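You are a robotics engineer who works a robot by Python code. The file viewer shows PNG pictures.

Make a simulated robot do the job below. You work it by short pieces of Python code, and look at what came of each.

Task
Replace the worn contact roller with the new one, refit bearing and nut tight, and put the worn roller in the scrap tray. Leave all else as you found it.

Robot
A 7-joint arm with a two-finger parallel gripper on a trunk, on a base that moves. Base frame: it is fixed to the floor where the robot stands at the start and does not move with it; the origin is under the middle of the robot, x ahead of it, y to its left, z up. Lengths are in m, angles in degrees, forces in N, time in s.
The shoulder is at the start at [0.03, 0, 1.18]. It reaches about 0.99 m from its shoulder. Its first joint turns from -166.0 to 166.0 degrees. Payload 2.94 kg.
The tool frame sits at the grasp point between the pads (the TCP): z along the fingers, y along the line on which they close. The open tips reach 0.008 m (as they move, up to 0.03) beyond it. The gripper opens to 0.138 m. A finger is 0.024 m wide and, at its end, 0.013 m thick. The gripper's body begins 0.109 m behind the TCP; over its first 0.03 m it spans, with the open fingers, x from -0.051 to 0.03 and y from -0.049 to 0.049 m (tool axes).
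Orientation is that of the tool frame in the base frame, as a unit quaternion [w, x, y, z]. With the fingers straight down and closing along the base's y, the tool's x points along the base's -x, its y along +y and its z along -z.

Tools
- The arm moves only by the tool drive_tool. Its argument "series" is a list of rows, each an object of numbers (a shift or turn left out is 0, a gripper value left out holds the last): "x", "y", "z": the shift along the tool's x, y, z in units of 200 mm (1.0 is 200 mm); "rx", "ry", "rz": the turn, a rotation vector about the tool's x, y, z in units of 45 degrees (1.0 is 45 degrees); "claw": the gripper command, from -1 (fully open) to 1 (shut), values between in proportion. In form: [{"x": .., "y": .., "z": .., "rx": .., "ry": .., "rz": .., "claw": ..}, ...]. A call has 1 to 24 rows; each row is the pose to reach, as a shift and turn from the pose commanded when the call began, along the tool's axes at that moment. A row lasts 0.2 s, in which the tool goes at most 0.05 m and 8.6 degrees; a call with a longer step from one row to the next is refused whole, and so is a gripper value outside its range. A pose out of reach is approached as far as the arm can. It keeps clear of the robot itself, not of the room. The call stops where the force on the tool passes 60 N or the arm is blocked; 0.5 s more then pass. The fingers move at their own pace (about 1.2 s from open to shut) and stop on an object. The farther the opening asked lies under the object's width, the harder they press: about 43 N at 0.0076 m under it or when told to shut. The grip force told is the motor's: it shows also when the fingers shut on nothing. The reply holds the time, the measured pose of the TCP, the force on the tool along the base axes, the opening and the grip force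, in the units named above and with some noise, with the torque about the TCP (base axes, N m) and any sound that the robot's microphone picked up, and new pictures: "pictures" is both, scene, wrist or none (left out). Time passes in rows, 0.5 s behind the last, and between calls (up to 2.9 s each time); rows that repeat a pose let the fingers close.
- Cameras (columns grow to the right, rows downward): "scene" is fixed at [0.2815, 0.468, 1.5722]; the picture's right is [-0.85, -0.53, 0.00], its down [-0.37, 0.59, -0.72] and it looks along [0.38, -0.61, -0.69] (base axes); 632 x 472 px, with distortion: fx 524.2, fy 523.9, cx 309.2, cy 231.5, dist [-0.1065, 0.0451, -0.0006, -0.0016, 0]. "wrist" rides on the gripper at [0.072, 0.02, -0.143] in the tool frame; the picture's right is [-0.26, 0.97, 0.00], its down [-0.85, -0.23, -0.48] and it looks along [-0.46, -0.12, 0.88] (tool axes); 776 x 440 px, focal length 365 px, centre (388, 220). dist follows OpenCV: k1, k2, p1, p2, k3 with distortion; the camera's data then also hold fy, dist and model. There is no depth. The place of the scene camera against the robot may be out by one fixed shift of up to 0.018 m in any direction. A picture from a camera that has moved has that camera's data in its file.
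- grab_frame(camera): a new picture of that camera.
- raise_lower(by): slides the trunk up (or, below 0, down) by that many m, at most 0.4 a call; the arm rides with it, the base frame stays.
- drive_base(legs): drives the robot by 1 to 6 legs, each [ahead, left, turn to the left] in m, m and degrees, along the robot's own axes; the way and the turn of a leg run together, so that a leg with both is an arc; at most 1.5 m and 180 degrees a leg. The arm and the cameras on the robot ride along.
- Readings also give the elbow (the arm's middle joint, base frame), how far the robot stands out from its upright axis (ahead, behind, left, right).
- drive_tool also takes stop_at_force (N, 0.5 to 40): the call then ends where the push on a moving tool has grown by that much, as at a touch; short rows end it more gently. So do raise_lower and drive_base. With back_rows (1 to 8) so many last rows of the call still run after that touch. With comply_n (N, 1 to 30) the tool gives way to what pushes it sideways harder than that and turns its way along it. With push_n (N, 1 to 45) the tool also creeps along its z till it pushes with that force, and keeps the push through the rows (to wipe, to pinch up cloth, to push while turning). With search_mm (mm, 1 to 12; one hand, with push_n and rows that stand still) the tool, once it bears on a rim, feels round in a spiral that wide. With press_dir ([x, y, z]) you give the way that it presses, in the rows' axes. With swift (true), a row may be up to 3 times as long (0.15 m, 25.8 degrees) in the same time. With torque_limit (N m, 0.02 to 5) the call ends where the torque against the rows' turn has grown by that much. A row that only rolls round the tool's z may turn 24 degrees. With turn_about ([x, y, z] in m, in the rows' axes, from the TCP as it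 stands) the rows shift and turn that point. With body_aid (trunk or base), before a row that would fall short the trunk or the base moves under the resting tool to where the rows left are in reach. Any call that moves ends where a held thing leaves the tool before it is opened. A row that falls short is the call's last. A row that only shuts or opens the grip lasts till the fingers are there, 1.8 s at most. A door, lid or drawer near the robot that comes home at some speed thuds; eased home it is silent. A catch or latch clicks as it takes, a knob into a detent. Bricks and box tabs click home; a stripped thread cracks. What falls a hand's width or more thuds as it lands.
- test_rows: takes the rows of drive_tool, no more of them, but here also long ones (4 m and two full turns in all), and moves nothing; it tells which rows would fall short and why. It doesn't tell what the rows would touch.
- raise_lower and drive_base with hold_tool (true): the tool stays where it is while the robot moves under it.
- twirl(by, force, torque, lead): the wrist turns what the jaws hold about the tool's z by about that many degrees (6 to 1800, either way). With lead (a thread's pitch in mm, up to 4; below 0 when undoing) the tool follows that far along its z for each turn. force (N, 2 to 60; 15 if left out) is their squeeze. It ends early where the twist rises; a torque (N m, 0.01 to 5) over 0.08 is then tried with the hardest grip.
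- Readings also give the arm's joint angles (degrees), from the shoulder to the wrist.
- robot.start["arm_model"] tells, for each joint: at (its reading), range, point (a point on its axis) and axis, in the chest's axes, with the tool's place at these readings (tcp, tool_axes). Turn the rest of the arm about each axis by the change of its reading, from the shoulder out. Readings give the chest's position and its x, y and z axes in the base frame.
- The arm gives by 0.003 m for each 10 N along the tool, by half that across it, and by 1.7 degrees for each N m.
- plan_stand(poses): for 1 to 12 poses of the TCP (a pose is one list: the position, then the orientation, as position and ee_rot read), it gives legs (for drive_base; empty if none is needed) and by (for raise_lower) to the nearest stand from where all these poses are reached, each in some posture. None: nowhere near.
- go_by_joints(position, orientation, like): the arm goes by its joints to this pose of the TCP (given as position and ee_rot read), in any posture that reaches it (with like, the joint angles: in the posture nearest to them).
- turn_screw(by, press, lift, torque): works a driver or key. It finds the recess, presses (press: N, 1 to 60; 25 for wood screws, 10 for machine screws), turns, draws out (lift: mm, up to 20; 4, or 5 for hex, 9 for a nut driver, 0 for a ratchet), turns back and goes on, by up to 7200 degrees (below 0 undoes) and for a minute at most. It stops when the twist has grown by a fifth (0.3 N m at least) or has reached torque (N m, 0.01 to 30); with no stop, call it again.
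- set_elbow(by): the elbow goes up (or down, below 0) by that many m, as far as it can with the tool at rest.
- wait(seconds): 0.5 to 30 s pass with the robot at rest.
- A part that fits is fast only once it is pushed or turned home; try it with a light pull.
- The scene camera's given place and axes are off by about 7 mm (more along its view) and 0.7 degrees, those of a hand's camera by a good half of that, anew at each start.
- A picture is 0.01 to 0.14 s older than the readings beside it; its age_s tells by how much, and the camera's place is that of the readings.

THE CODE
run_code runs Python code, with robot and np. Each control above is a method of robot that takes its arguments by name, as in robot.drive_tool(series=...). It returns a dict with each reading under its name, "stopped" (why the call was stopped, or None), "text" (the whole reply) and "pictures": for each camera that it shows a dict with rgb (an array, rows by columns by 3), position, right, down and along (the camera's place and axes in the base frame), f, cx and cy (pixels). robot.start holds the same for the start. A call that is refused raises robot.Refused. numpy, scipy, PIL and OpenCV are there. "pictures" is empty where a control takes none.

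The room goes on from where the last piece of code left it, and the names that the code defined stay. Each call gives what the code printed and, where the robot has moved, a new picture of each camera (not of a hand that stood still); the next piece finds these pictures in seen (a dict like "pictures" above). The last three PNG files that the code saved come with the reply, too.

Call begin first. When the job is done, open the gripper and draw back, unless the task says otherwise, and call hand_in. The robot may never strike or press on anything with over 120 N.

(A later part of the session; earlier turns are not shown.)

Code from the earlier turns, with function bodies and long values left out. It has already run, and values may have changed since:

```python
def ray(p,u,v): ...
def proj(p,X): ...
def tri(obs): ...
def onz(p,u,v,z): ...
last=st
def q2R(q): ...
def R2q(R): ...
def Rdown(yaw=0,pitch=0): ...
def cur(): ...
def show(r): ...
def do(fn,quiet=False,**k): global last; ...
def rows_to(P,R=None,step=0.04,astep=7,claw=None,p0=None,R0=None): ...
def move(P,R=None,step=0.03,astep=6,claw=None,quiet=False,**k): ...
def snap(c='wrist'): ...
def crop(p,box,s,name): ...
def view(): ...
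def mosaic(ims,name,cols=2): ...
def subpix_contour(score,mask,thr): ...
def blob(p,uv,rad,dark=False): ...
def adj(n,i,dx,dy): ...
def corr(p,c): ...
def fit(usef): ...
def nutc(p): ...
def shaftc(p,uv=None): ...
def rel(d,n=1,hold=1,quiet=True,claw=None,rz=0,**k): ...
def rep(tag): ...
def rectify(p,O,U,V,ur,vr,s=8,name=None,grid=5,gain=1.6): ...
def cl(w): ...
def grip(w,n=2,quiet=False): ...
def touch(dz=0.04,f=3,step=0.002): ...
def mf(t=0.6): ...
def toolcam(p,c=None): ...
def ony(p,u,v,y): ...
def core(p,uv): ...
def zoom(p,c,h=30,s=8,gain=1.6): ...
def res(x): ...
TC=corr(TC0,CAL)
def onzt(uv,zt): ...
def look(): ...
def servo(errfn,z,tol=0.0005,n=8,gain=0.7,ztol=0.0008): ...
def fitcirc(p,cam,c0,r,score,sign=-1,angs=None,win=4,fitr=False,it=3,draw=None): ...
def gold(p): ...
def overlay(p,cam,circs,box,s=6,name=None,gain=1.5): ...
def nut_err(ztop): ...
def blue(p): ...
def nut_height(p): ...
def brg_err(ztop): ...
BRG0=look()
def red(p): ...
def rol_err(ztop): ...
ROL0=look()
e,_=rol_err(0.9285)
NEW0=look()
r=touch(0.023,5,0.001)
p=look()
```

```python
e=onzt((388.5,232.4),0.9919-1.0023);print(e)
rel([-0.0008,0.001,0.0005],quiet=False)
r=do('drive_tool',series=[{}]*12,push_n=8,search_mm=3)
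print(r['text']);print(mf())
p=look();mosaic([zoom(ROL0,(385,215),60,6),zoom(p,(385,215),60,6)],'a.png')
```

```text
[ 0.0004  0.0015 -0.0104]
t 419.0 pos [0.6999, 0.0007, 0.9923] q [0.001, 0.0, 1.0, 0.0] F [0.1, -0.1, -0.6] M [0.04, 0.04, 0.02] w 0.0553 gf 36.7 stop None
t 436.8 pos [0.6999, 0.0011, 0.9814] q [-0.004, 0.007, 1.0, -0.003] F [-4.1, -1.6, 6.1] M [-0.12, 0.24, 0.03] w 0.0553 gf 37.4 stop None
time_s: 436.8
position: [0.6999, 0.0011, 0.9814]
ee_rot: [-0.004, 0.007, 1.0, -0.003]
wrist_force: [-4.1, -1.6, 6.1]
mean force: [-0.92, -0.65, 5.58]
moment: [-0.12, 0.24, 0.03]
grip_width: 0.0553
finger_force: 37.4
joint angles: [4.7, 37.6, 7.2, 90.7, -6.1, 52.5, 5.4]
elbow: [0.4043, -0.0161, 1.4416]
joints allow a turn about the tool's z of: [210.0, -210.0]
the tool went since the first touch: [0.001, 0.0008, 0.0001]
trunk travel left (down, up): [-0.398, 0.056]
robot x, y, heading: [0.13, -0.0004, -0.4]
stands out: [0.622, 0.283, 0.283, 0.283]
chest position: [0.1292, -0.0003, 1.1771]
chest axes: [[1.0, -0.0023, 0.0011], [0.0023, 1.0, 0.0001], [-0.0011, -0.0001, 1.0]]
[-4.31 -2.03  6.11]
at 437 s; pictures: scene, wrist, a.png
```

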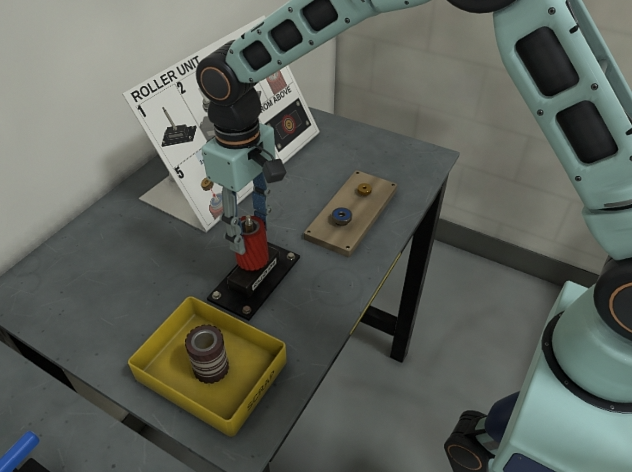

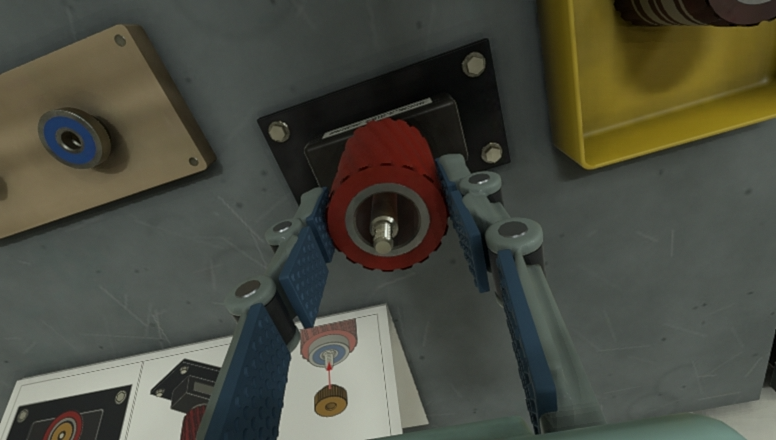

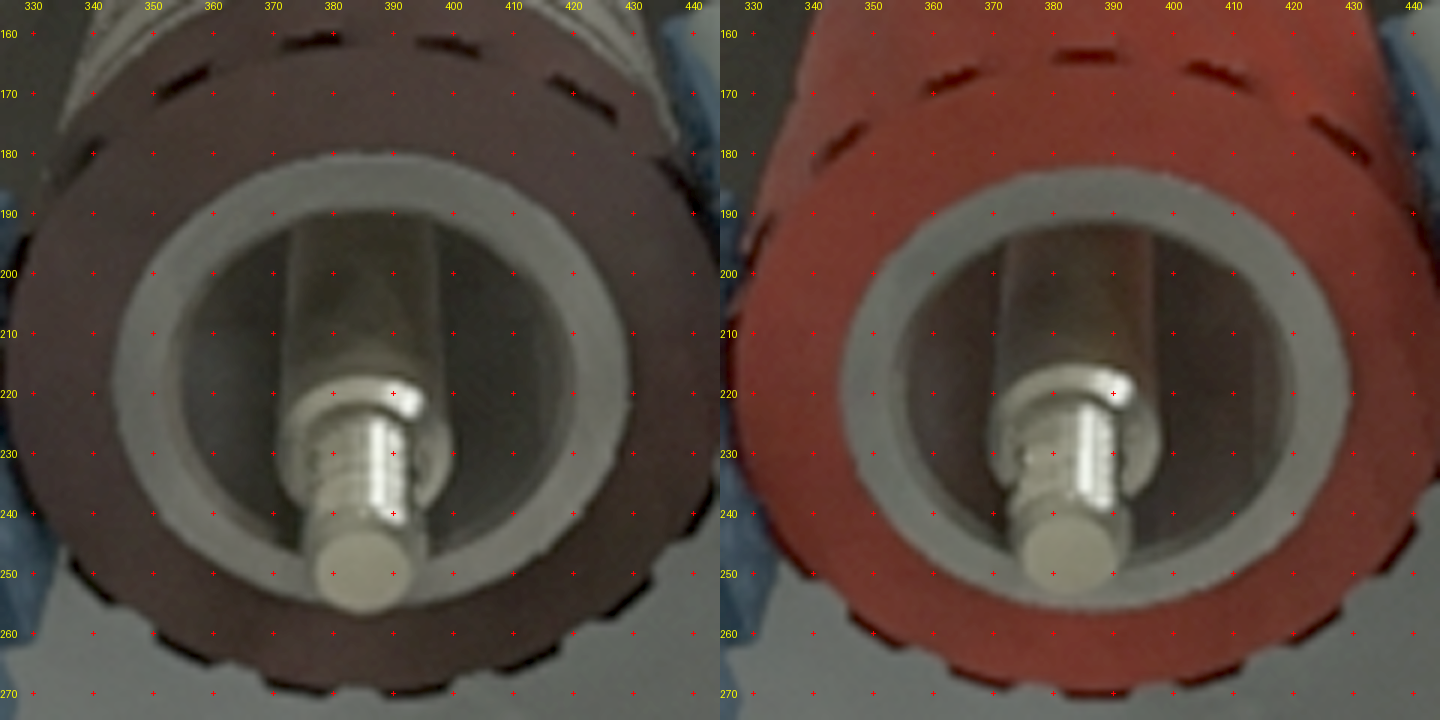

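```python
grip(0.075);print(mf())
move([0.6997,0.0003,0.9797],Rdown(0))
p=servo(lambda:rol_err(0.9785),0.980,tol=0.0007,ztol=0.0015,gain=0.5,n=8)
mosaic([zoom(ROL0,(385,215),60,6),zoom(p,(385,215),60,6)],'a.png')
def gray(p): return p['rgb'].astype(float).mean(2)
def roller_vs_shaft(p):
    zt=p['tool'][0][2]
    c1,r1,q1=fitcirc(p,TC,[0,0,zt-0.9785],0.019,red(p),sign=1,win=6,fitr=True)
    c2,r2,q2=fitcirc(p,TC,[0,0,zt-1.0023],0.0031,gray(p),sign=-1,win=2.5,fitr=True)
    return (c2-c1)*1000,r1,r2,q1,q2
print(roller_vs_shaft(ROL0),roller_vs_shaft(p))
crop(snap('scene'),(210,190,300,310),8,'b.png')
```

```text
t 439.0 pos [0.7002, 0.0013, 0.9817] q [-0.005, 0.008, 1.0, -0.006] F [-0.5, 0.5, 0.7] M [-0.01, 0.02, -0.02] w 0.0752 gf 0.8 stop None
[-0.3   0.02  0.06]
t 440.4 pos [0.7014, 0.0013, 0.9766] q [0.005, -0.009, 1.0, 0.006] F [0.3, 0.2, 0.6] M [0.0, 0.02, 0.03] w 0.0752 gf 0.2 stop None
err [-1.88 -0.83  3.4 ] [0.7014, 0.0013, 0.9766]
err [-0.35 -0.98  1.9 ] [0.7012, 0.0007, 0.9781]
err [-1.08 -0.03  1.6 ] [0.7004, 0.0013, 0.9784]
err [-1.15  0.03  1.5 ] [0.7006, 0.0013, 0.9785]
err [ 0.81  0.01 -0.4 ] [0.6983, -0.0005, 0.9804]
err [ 0.79 -0.15 -0.4 ] [0.6984, -0.0005, 0.9804]
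err [-0.55  0.99  0.9 ] [0.7003, -0.0009, 0.9791]
err [-0.07  1.13 -1.4 ] [0.6989, -0.0011, 0.9814]
(array([  0.0145,  -0.4564, -23.8   ]), np.float64(0.019128404215670417), np.float64(0.003012576748850666), 0.08893805837332895, 0.06482849676425684) (array([ -0.1819,   0.0254, -23.8   ]), np.float64(0.019039185030019203), np.float64(0.002997312500968363), 0.08365978956792301, 0.05979994345446943)
at 445 s; pictures: scene, wrist, a.png, b.png
```

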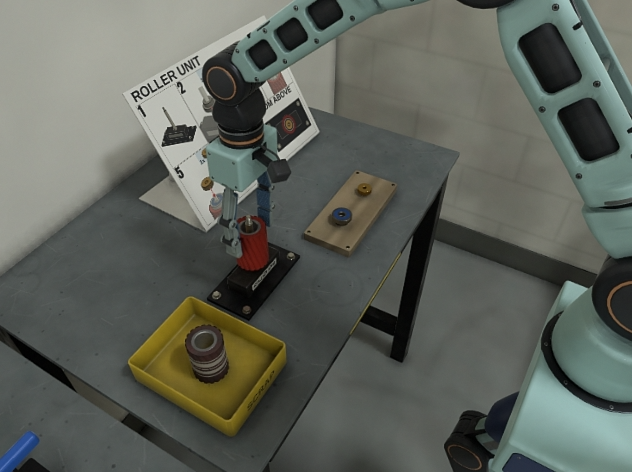

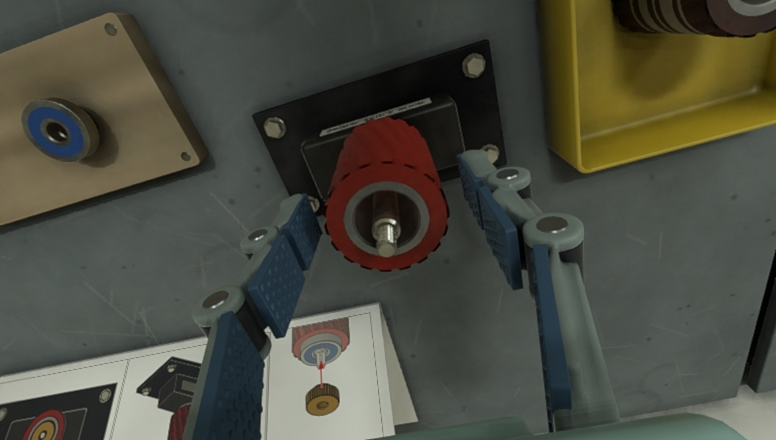

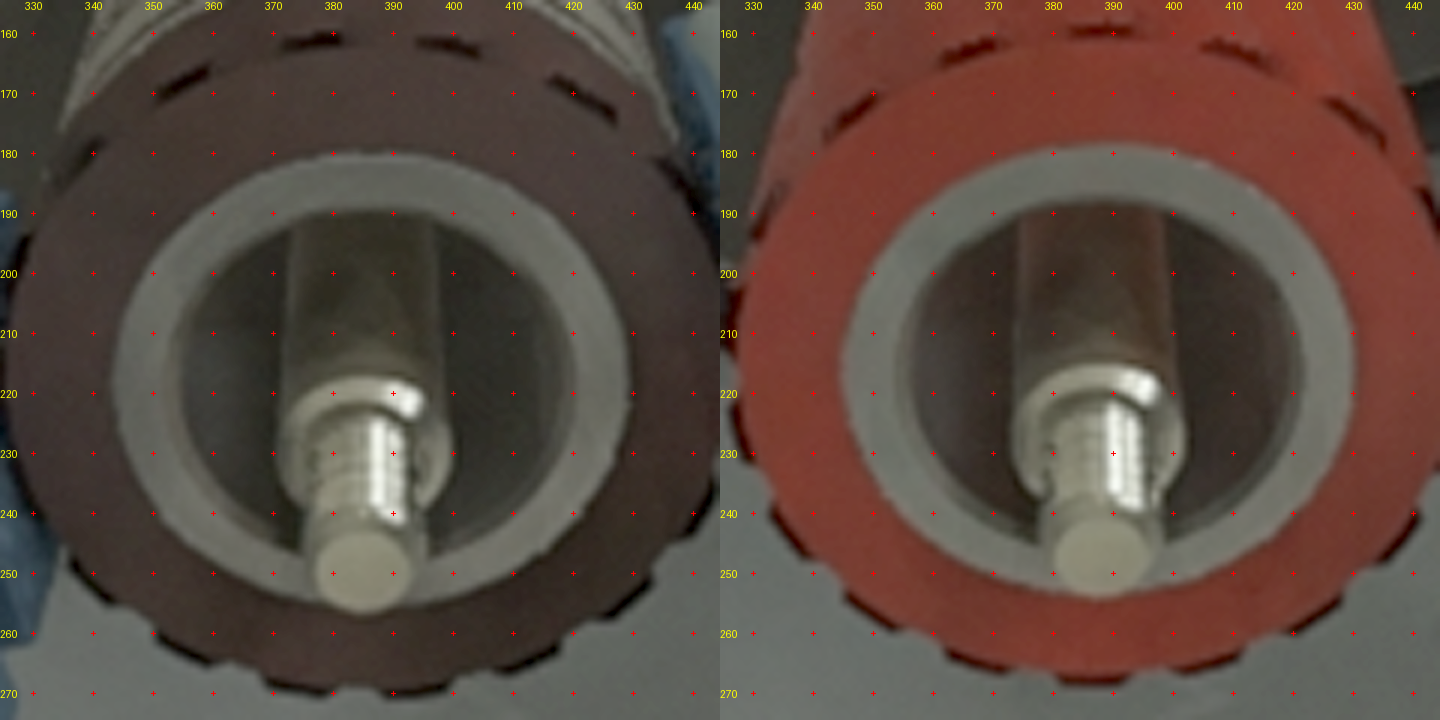

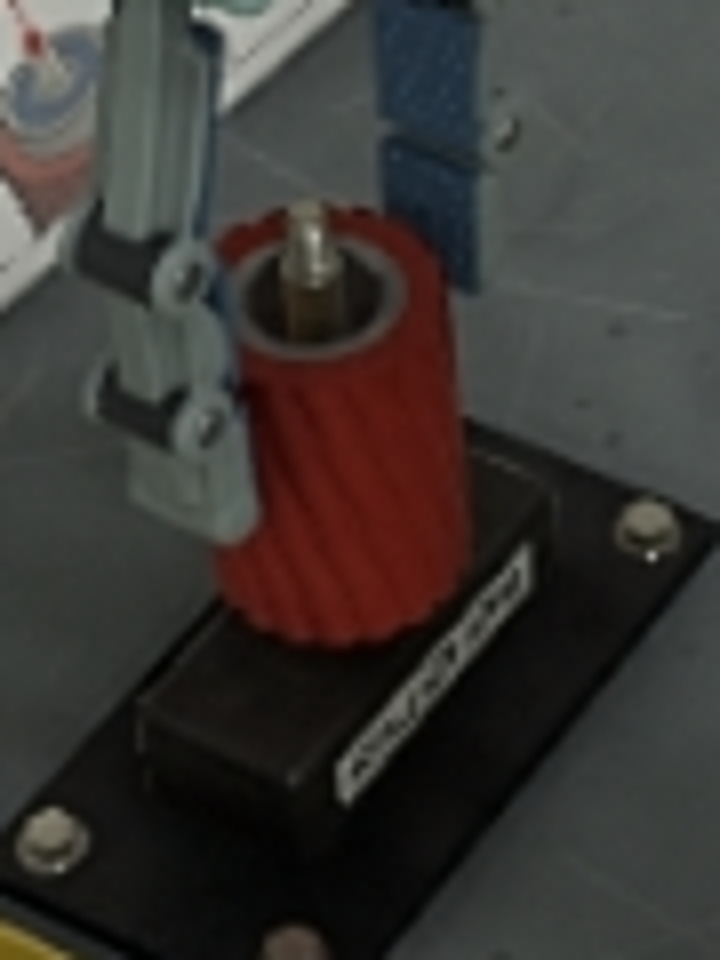

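```python
r=rel([0,0,0.08],8,quiet=False)
move([0.64,-0.19,1.06],Rdown(0),claw=cl(0.056))
move([0.6335,-0.1995,0.94],Rdown(0))
move([0.6335,-0.1995,0.935],Rdown(0))
ZB=0.9080-0.022
e,_=brg_err(ZB);print(e)
r=rel([e[0],e[1],0.9085-last['position'][2]],8,hold=0,stop_at_force=4,quiet=False)
p=servo(lambda:brg_err(ZB),0.9078,tol=0.0006,ztol=0.0008,gain=0.5,n=16)
show(last)
crop(p,(300,120,480,280),6,'a.png')
```

```text
t 446.5 pos [0.7004, 0.0013, 1.0611] q [0.005, -0.009, 1.0, 0.006] F [0.6, 0.2, -0.1] M [0.0, -0.03, -0.01] w 0.0752 gf 0.6 stop None
t 448.6 pos [0.6416, -0.1893, 1.0603] q [-0.001, 0.001, 1.0, 0.0] F [-0.1, 0.3, 0.9] M [-0.01, 0.01, -0.01] w 0.0565 gf 0.1 stop None
t 450.1 pos [0.6337, -0.2021, 0.9369] q [0.003, 0.0, 1.0, -0.001] F [0.7, 0.5, 0.6] M [0.02, -0.04, 0.01] w 0.0565 gf 0.0 stop None
t 450.7 pos [0.6331, -0.199, 0.9356] q [-0.003, 0.0, 1.0, -0.001] F [0.1, 0.3, 0.8] M [0.0, 0.0, 0.02] w 0.0565 gf 0.0 stop None
[ 0.0004  0.0005 -0.    ]
t 452.7 pos [0.6332, -0.1963, 0.9088] q [-0.003, 0.0, 1.0, -0.001] F [0.1, -1.0, -0.4] M [0.0, 0.0, 0.01] w 0.0565 gf 0.0 stop None
err [ 0.93 -1.86 -1.  ] [0.6332, -0.1963, 0.9088]
err [ 1.19 -0.28 -1.3 ] [0.6342, -0.1987, 0.9091]
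err [ 0.98  0.07 -0.8 ] [0.6345, -0.1989, 0.9086]
err [-0.71 -0.51  0.8 ] [0.6356, -0.1981, 0.907]
err [-0.17  1.38  0.  ] [0.6345, -0.2005, 0.9078]
err [-1.34  0.55  0.1 ] [0.6349, -0.1993, 0.9077]
err [ 0.36 -0.01 -0.4 ] [0.6334, -0.1988, 0.9082]
t 456.0 pos [0.6334, -0.1988, 0.9082] q [-0.003, 0.0, 1.0, -0.001] F [0.6, -0.6, 0.8] M [-0.01, 0.01, 0.01] w 0.0565 gf 0.0 stop None
at 456 s; pictures: scene, wrist, a.png
```

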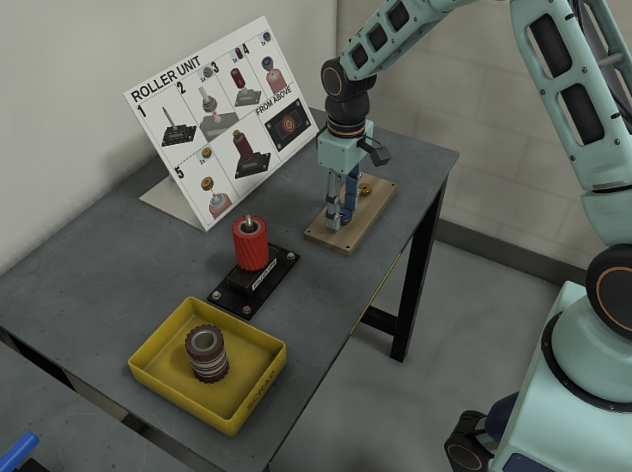

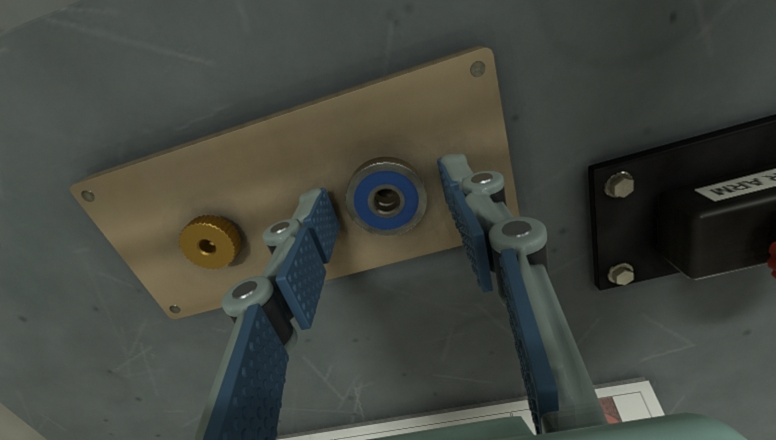

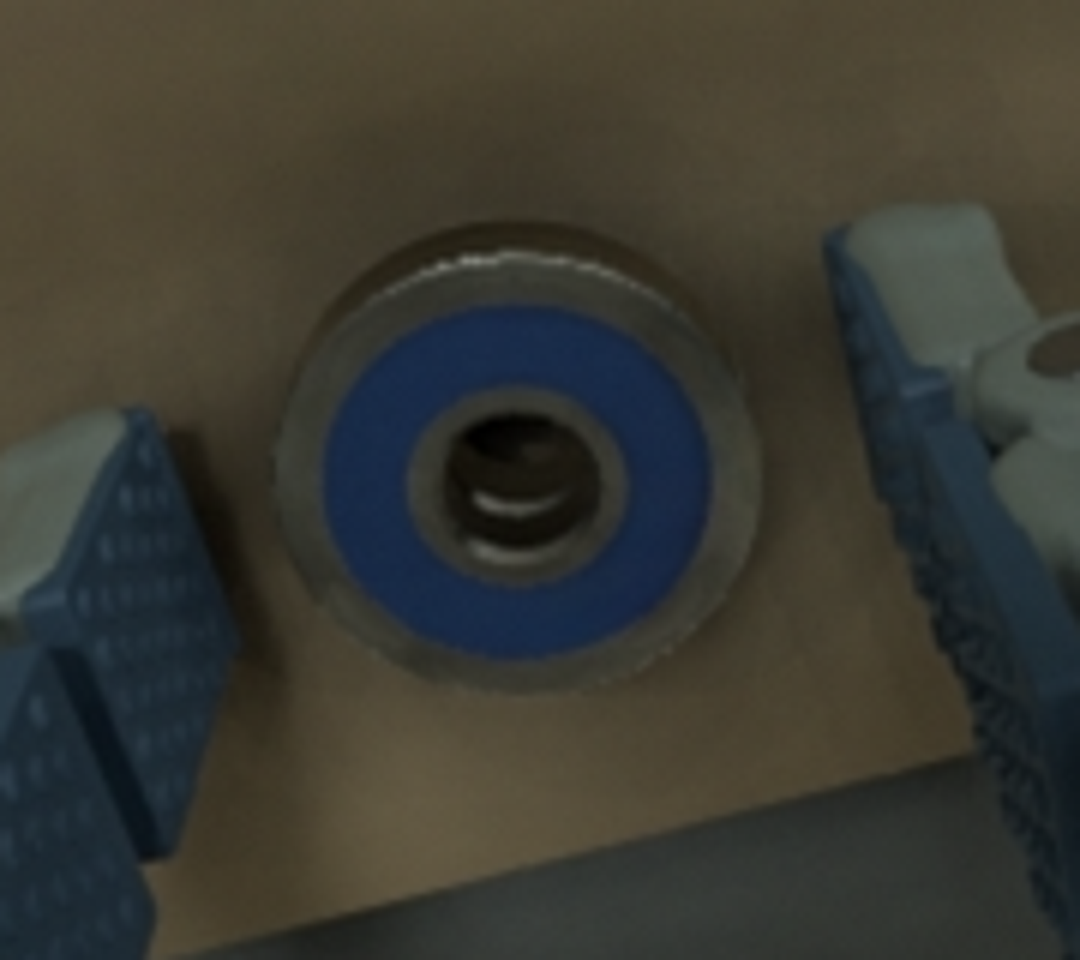

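```python
grip(0.044,quiet=True);grip(0.033);print(mf())
rel([0,0,0.02],4);p=look();print(fitcirc(p,TC,[0,0,0.022],0.0158,blue(p),win=6,fitr=True),fitcirc(BRG0,TC,[0,0,0.022],0.0158,blue(BRG0),win=6,fitr=True))
move([0.635,-0.19,1.075],Rdown(0))
move([0.6997,0.0003,1.075],Rdown(0))
move([0.6997,0.0003,1.052],Rdown(0))
def ring_err(angs=np.arange(-75,106,3)):
    p=look();zt=last['position'][2]-0.9785
    e,r,q=fitcirc(p,TC,[0,0,zt],0.0190,red(p),sign=1,win=7,angs=angs)
    p['fit']=(e,r)
    return cur()[1].apply([e[0],e[1],0]),p
e,p=ring_err();print(e)
overlay(p,TC,[p['fit']],(320,110,450,250),7,'a.png');
```

```text
t 457.8 pos [0.6334, -0.1988, 0.9081] q [-0.003, 0.0, 1.0, -0.001] F [-0.3, 0.3, -0.7] M [0.03, -0.01, 0.03] w 0.0402 gf 32.3 stop None
[-0.1   0.07  0.2 ]
(array([-0.0002,  0.    ,  0.022 ]), np.float64(0.015982193853235835), 0.0836882370632594) (array([0.0002, 0.    , 0.022 ]), np.float64(0.015864749672432968), 0.08495765639460434)
t 461.2 pos [0.6339, -0.1852, 1.0743] q [0.003, 0.0, 1.0, 0.002] F [-0.4, -1.1, -1.4] M [0.03, -0.01, 0.03] w 0.0402 gf 31.4 stop None
t 463.1 pos [0.6959, -0.0015, 1.0744] q [0.002, 0.0, 1.0, 0.001] F [0.3, -0.7, -1.1] M [0.0, -0.01, 0.0] w 0.0402 gf 32.4 stop None
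t 463.8 pos [0.7013, -0.0007, 1.0509] q [-0.001, 0.0, 1.0, -0.002] F [0.3, -1.1, -0.6] M [0.02, -0.02, 0.01] w 0.0402 gf 32.3 stop None
[-0.0006  0.0011 -0.    ]
at 464 s; pictures: scene, wrist, a.png
```

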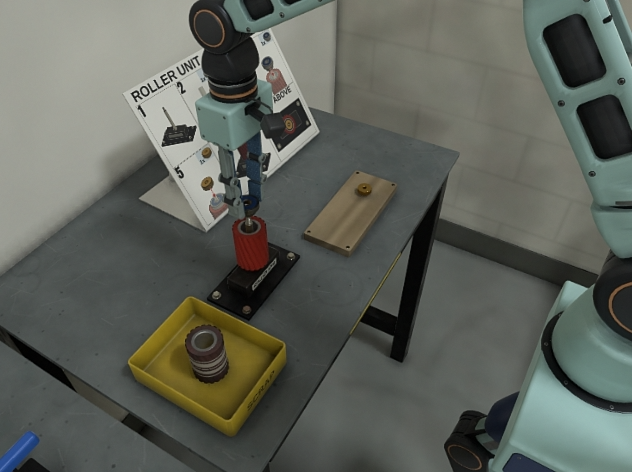

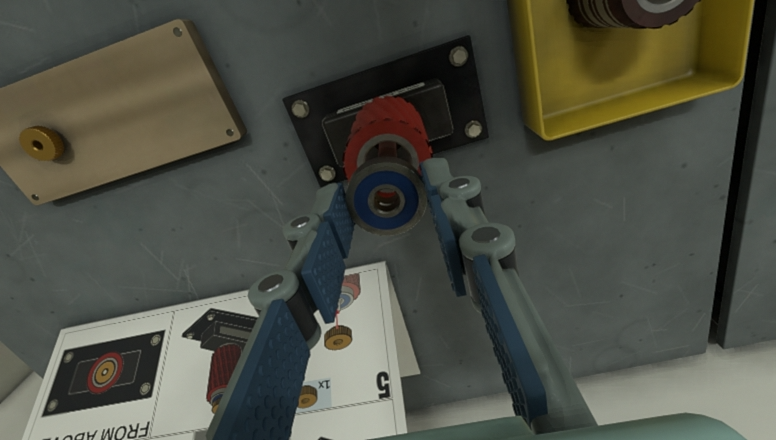

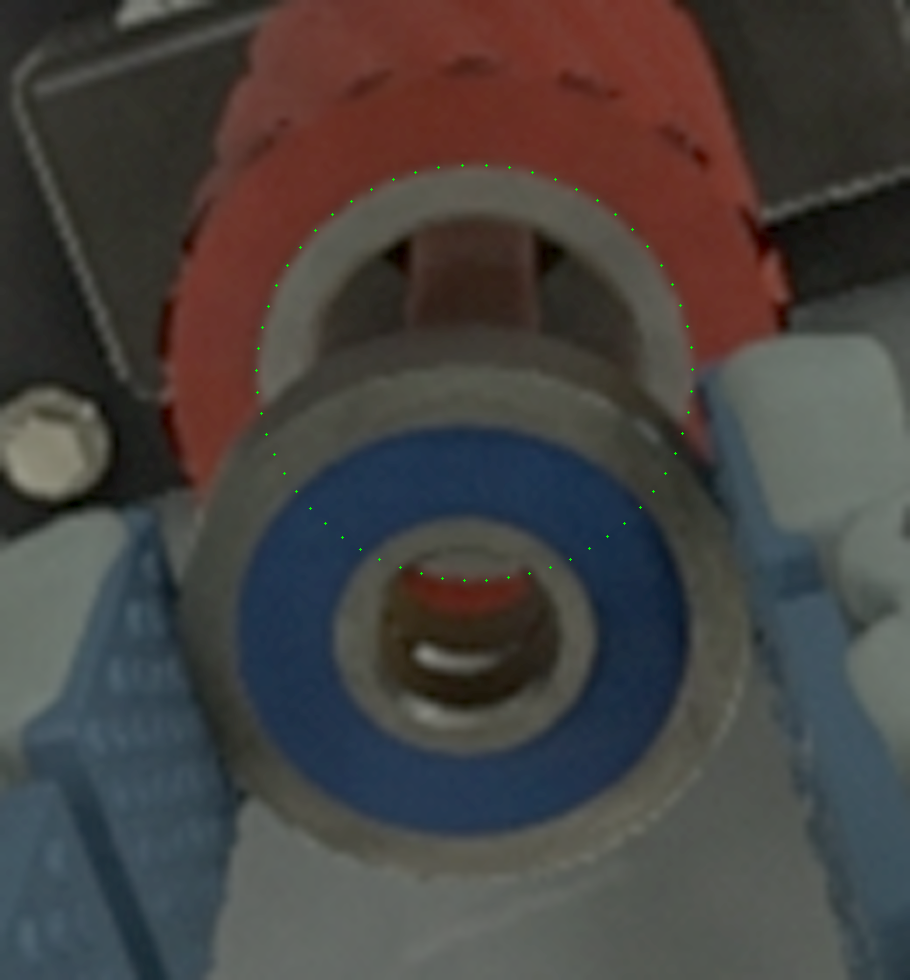

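```python
p=servo(ring_err,1.048,tol=0.0008,ztol=0.002,gain=0.5,n=8)
r=touch(0.017,4,0.001);print(mf())
e,p=ring_err(np.arange(-55,86,3));print(e)
overlay(p,TC,[p['fit']],(320,110,450,250),7,'a.png');
```

```text
err [-0.62  1.13 -2.9 ] [0.7013, -0.0007, 1.0509]
err [-2.71  0.08 -2.2 ] [0.7027, 0.0004, 1.0502]
err [-1.35  0.72 -1.6 ] [0.7016, -0.0005, 1.0496]
err [-1.57  0.47 -1.4 ] [0.7018, -0.0003, 1.0494]
err [ 0.    0.07 -1.6 ] [0.7008, 0.001, 1.0496]
t 469.6 pos [0.6997, -0.0001, 1.0333] q [-0.002, 0.0, 1.0, -0.002] F [-0.5, -0.1, -0.7] M [0.01, 0.02, -0.02] w 0.0402 gf 32.1 stop None
[ 0.24 -0.29 -0.91]
[ 0.0002  0.0005 -0.    ]
at 470 s; pictures: scene, wrist, a.png
```

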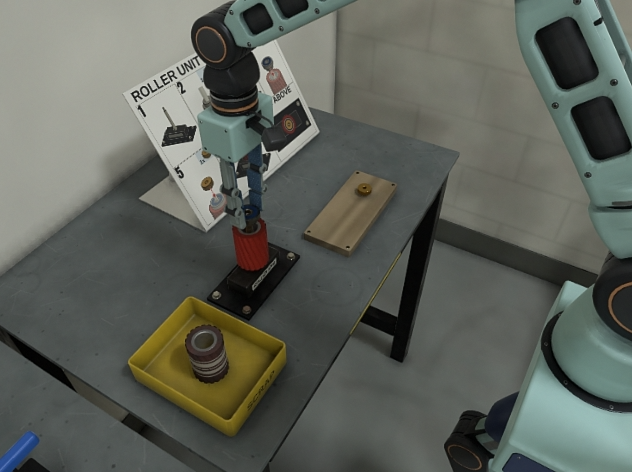

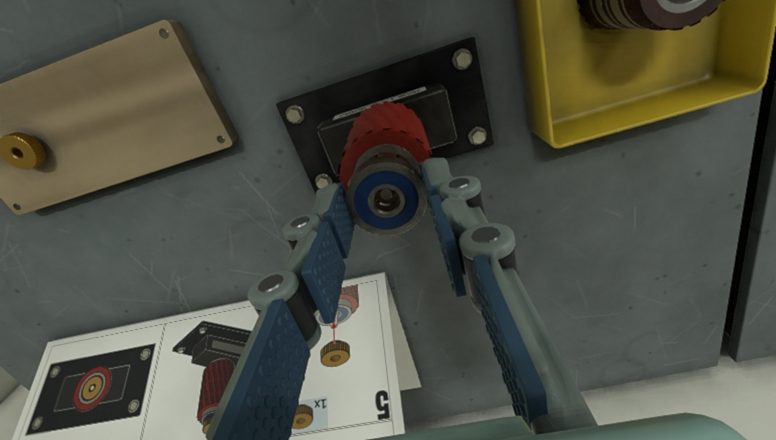

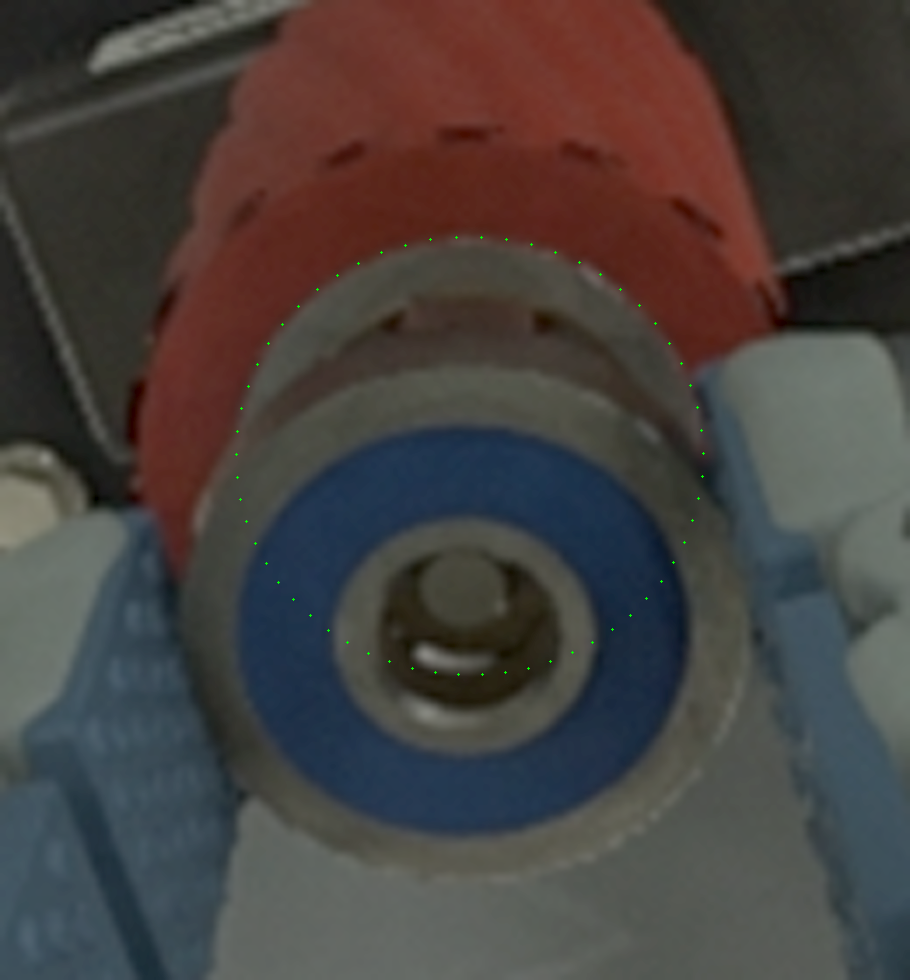

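```python
rows=[dict(z=0.027*i/24/.2) for i in range(1,25)]
r=do('drive_tool',series=rows,stop_at_force=7);print(mf())
p=look();mosaic([zoom(BRG0,(385,195),60,6),zoom(p,(385,195),60,6)],'a.png')
```

```text
t 475.8 pos [0.7002, -0.0006, 1.0089] q [-0.001, 0.0, 1.0, -0.002] F [1.2, 0.4, 0.6] M [0.04, -0.02, 0.0] w 0.0402 gf 32.5 stop stopped in row 24: the force on the tool changed by as much as was asked; the commanded pose now lies on the row's line, as far along as the tool got
[-0.11 -0.31 -0.05]
at 476 s; pictures: scene, wrist, a.png
```

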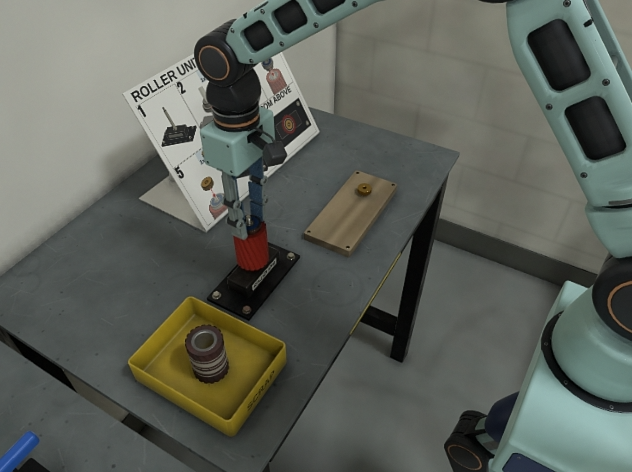

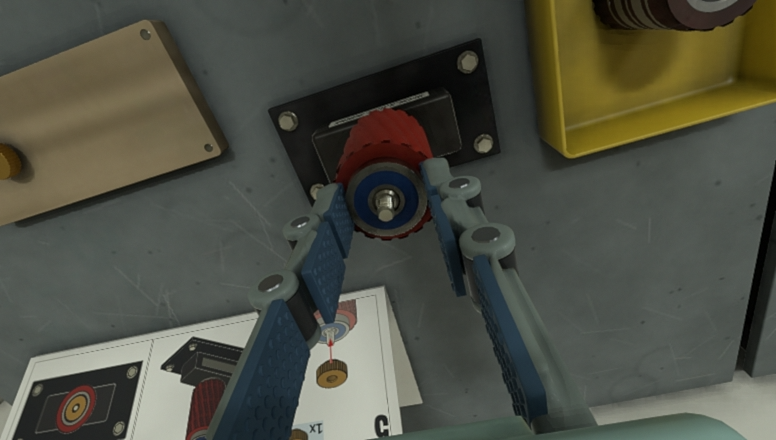

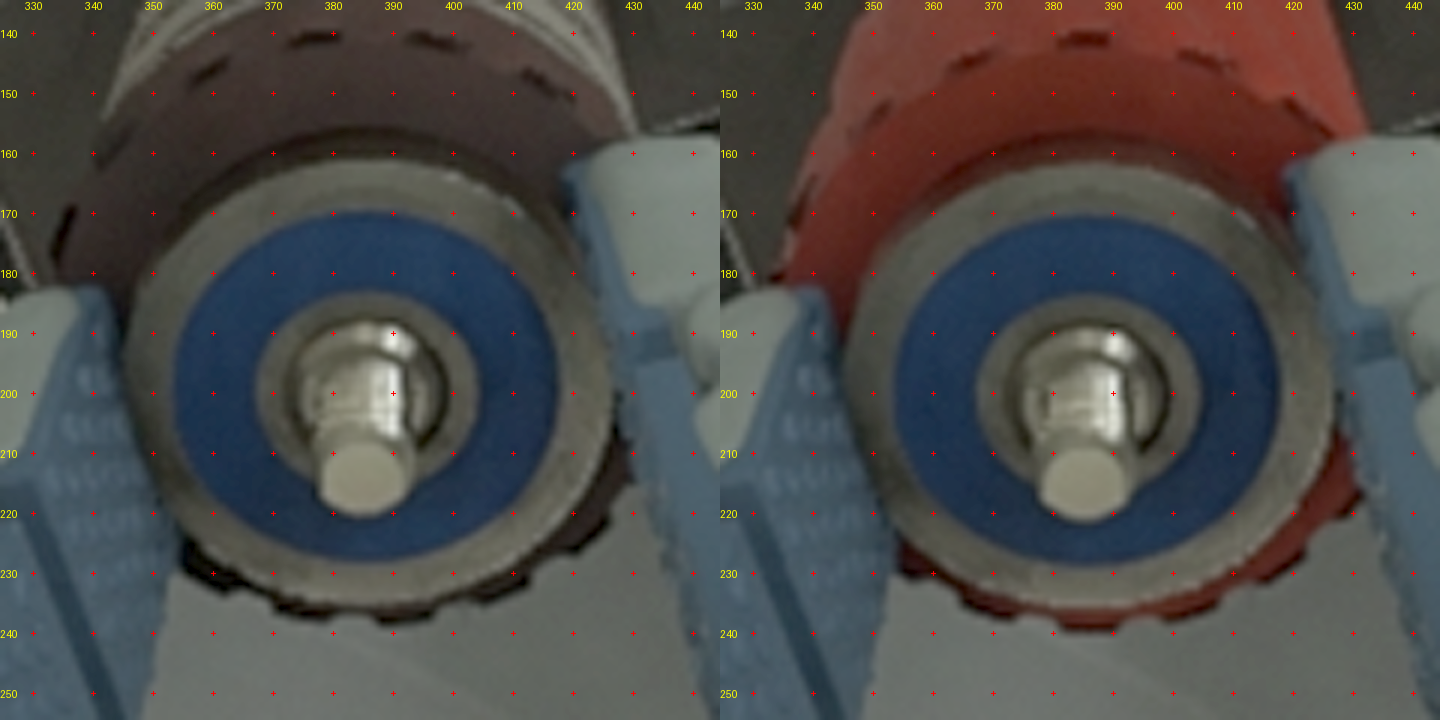

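```python
grip(0.052)
rel([0,0,0.05],6,quiet=False)
move([0.64,-0.28,1.05],Rdown(0),claw=cl(0.046))
move([0.636,-0.30,0.93],Rdown(0))
move([0.636,-0.30,0.925],Rdown(0))
ZN=0.9008-0.0179
e,_=nut_err(ZN);print(e)
r=rel([e[0],e[1],0.904-last['position'][2]],8,hold=0,stop_at_force=4,quiet=False)
p=servo(lambda:nut_err(ZN),0.9017,tol=0.0006,ztol=0.0008,gain=0.5,n=16)
show(last)
crop(p,(300,120,480,280),6,'a.png')
```

```text
t 477.1 pos [0.7002, -0.0006, 1.0089] q [-0.001, 0.0, 1.0, -0.002] F [-0.2, -0.2, 0.1] M [0.01, 0.03, 0.02] w 0.0513 gf 0.2 stop None
t 478.7 pos [0.6995, -0.0, 1.0584] q [-0.001, 0.0, 1.0, -0.002] F [-0.4, 0.9, -0.6] M [0.03, 0.01, -0.02] w 0.052 gf 0.2 stop None
t 481.2 pos [0.6375, -0.2815, 1.0534] q [-0.001, 0.0, 1.0, -0.001] F [0.2, 0.2, 0.3] M [0.0, 0.02, 0.0] w 0.0454 gf 0.0 stop None
t 482.7 pos [0.6374, -0.3002, 0.9287] q [-0.001, 0.0, 1.0, -0.001] F [-0.1, 0.6, 0.3] M [-0.03, 0.01, 0.0] w 0.0454 gf 0.3 stop None
t 483.4 pos [0.6379, -0.2992, 0.9242] q [-0.001, 0.0, 1.0, -0.002] F [0.4, 1.0, -0.4] M [0.0, 0.01, 0.0] w 0.0454 gf 0.2 stop None
[-0.0011  0.0004  0.    ]
t 485.4 pos [0.6363, -0.2968, 0.9021] q [-0.001, 0.0, 1.0, -0.002] F [1.1, -0.2, 0.2] M [0.0, 0.01, 0.02] w 0.0454 gf 0.1 stop None
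err [-0.28 -1.91 -0.4 ] [0.6363, -0.2968, 0.9021]
err [-0.21 -0.37  0.4 ] [0.6357, -0.2979, 0.9013]
t 486.0 pos [0.6357, -0.2979, 0.9013] q [-0.001, 0.0, 1.0, -0.001] F [-1.4, -0.1, -0.5] M [0.0, -0.01, 0.01] w 0.0454 gf 0.1 stop None
at 486 s; pictures: scene, wrist, a.png
```

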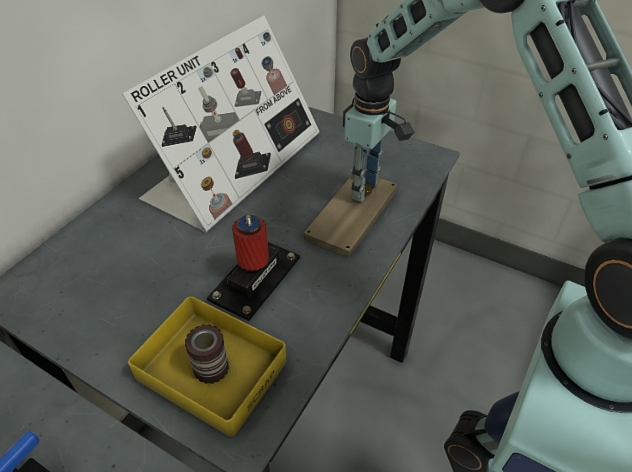

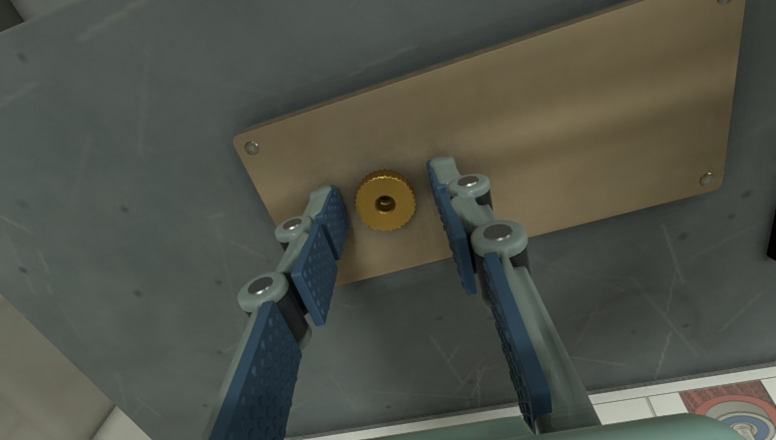

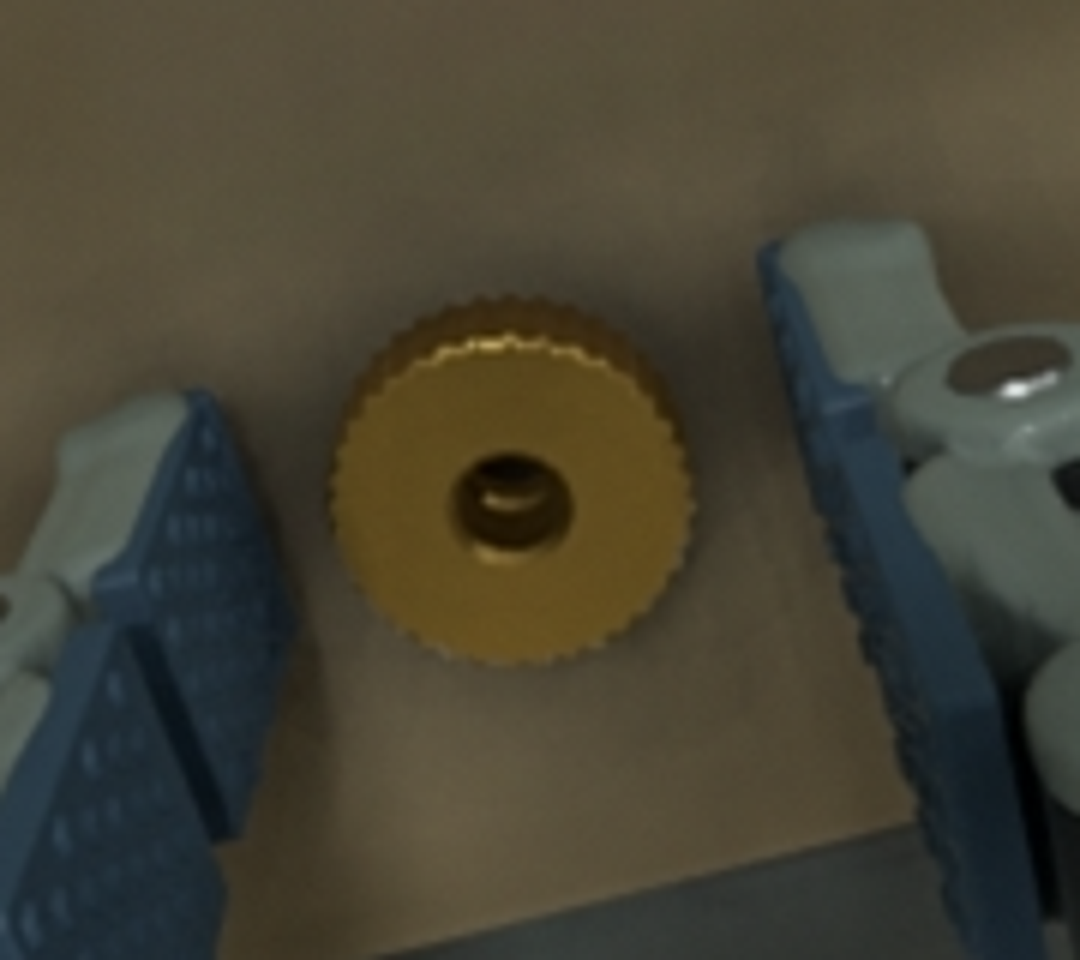

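```python
grip(0.034,quiet=True);grip(0.022);print(mf())
rel([0,0,0.02],4);p=look();NC=fitcirc(p,TC,[0,0,0.0183],0.01452,gold(p),win=6,fitr=True)[0];print(NC)
move([0.638,-0.28,1.07],Rdown(0))
move([0.6997,0.0003,1.07],Rdown(0))
move([0.6997,0.0003,1.046],Rdown(0))
def blue_err(angs=np.arange(-60,91,3)):
    p=look();zt=last['position'][2]-0.9875
    e,r,q=fitcirc(p,TC,[0,0,zt],0.01585,blue(p),win=7,angs=angs)
    p['fit']=(e,r)
    return cur()[1].apply([e[0]-NC[0],e[1]-NC[1],0]),p
p=servo(blue_err,1.042,tol=0.0005,ztol=0.002,gain=0.5,n=12)
show(last)
overlay(p,TC,[p['fit']],(320,110,450,250),7,'a.png');
```

```text
t 487.7 pos [0.636, -0.2976, 0.9015] q [-0.001, 0.0, 1.0, 0.003] F [-0.1, 0.0, 0.5] M [0.0, 0.02, -0.01] w 0.0292 gf 36.3 stop None
[-0.34  0.23  0.03]
[0.0007 0.0003 0.0183]
t 491.5 pos [0.6408, -0.2805, 1.0698] q [0.001, 0.001, 1.0, -0.001] F [-0.1, -0.4, -1.2] M [-0.04, -0.04, -0.02] w 0.0292 gf 36.8 stop None
t 494.0 pos [0.6976, 0.0045, 1.0712] q [0.0, -0.004, 1.0, 0.001] F [0.4, 0.0, -1.0] M [-0.01, 0.0, 0.01] w 0.0292 gf 36.9 stop None
t 494.8 pos [0.7002, -0.0008, 1.044] q [0.0, 0.001, 1.0, 0.001] F [0.8, 0.6, -0.7] M [-0.02, -0.04, 0.01] w 0.0292 gf 36.4 stop None
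err [-0.25  0.58 -2.  ] [0.7002, -0.0008, 1.044]
err [ 0.42  1.03 -1.6 ] [0.6997, -0.0012, 1.0436]
err [ 0.17  0.69 -0.4 ] [0.6993, -0.0008, 1.0424]
err [ 0.27  0.71 -0.4 ] [0.6991, -0.0008, 1.0424]
err [-0.3   0.18 -1.  ] [0.7011, 0.0004, 1.043]
t 496.8 pos [0.7011, 0.0004, 1.043] q [-0.001, 0.001, 1.0, 0.001] F [-0.2, 0.2, -0.5] M [0.02, -0.01, -0.02] w 0.0292 gf 36.3 stop None
at 497 s; pictures: scene, wrist, a.png
```

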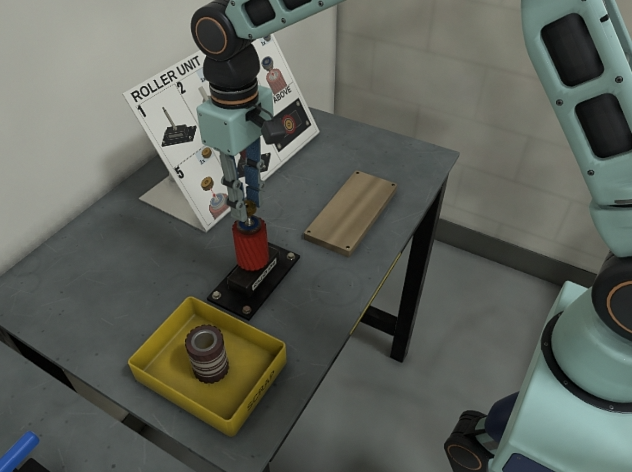

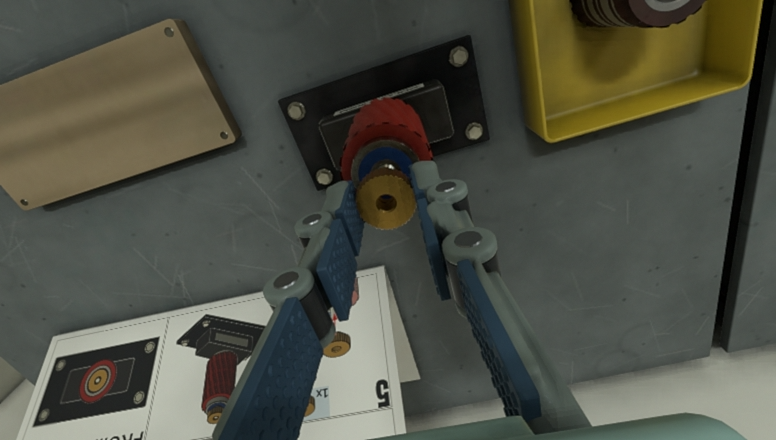

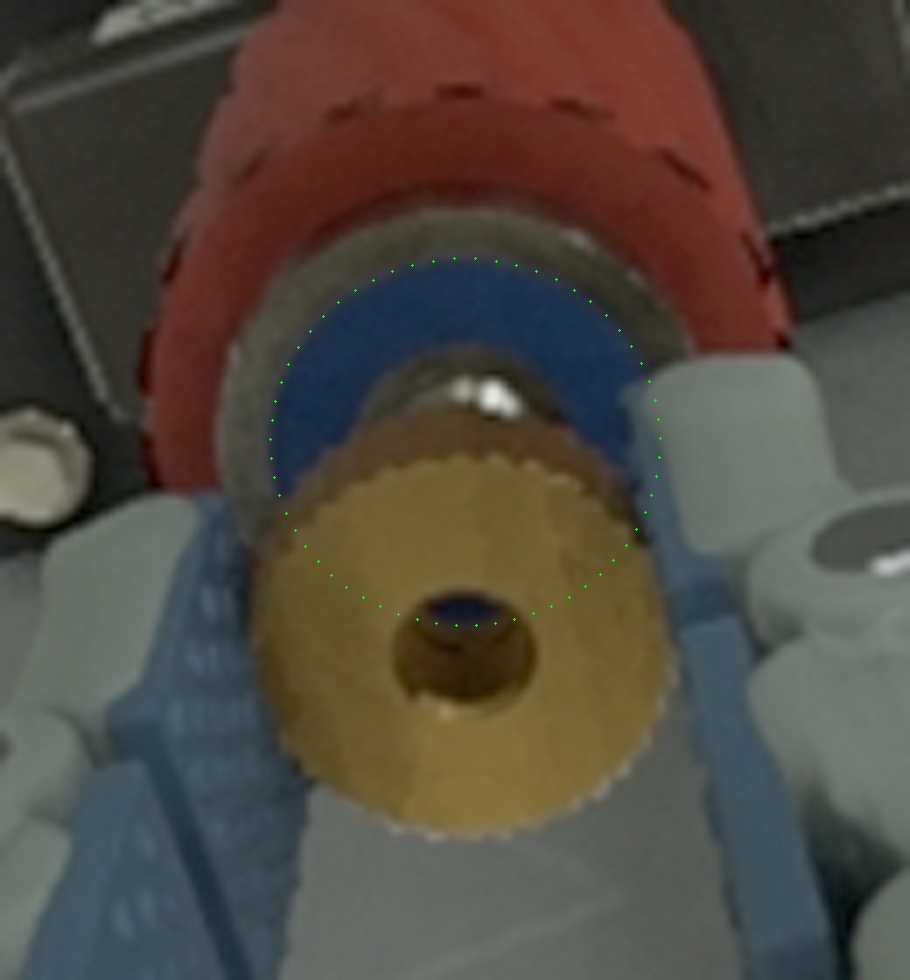

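```python
r=touch(0.02,4,0.001);print(mf())
e,p=blue_err(np.arange(-45,76,3));print(e,nut_height(p))
overlay(p,TC,[p['fit']],(320,110,450,250),7,'a.png');
```

```text
t 500.9 pos [0.6988, -0.0005, 1.0269] q [0.0, 0.001, 1.0, 0.001] F [0.8, 1.5, 0.3] M [0.02, -0.03, -0.01] w 0.0292 gf 36.5 stop stopped in row 18: the force on the tool changed by as much as was asked; the commanded pose now lies on the row's line, as far along as the tool got
[1.46 0.77 0.18]
[0.0004 0.0002 0.    ] (np.float64(20.47487764209144), array([ 0.4585,  0.4659, 39.4   ]), array([ 0.945 ,  0.5455, 17.9   ]), 0.0975330865878384, 0.2240219440035049)
at 502 s; pictures: scene, wrist, a.png
```

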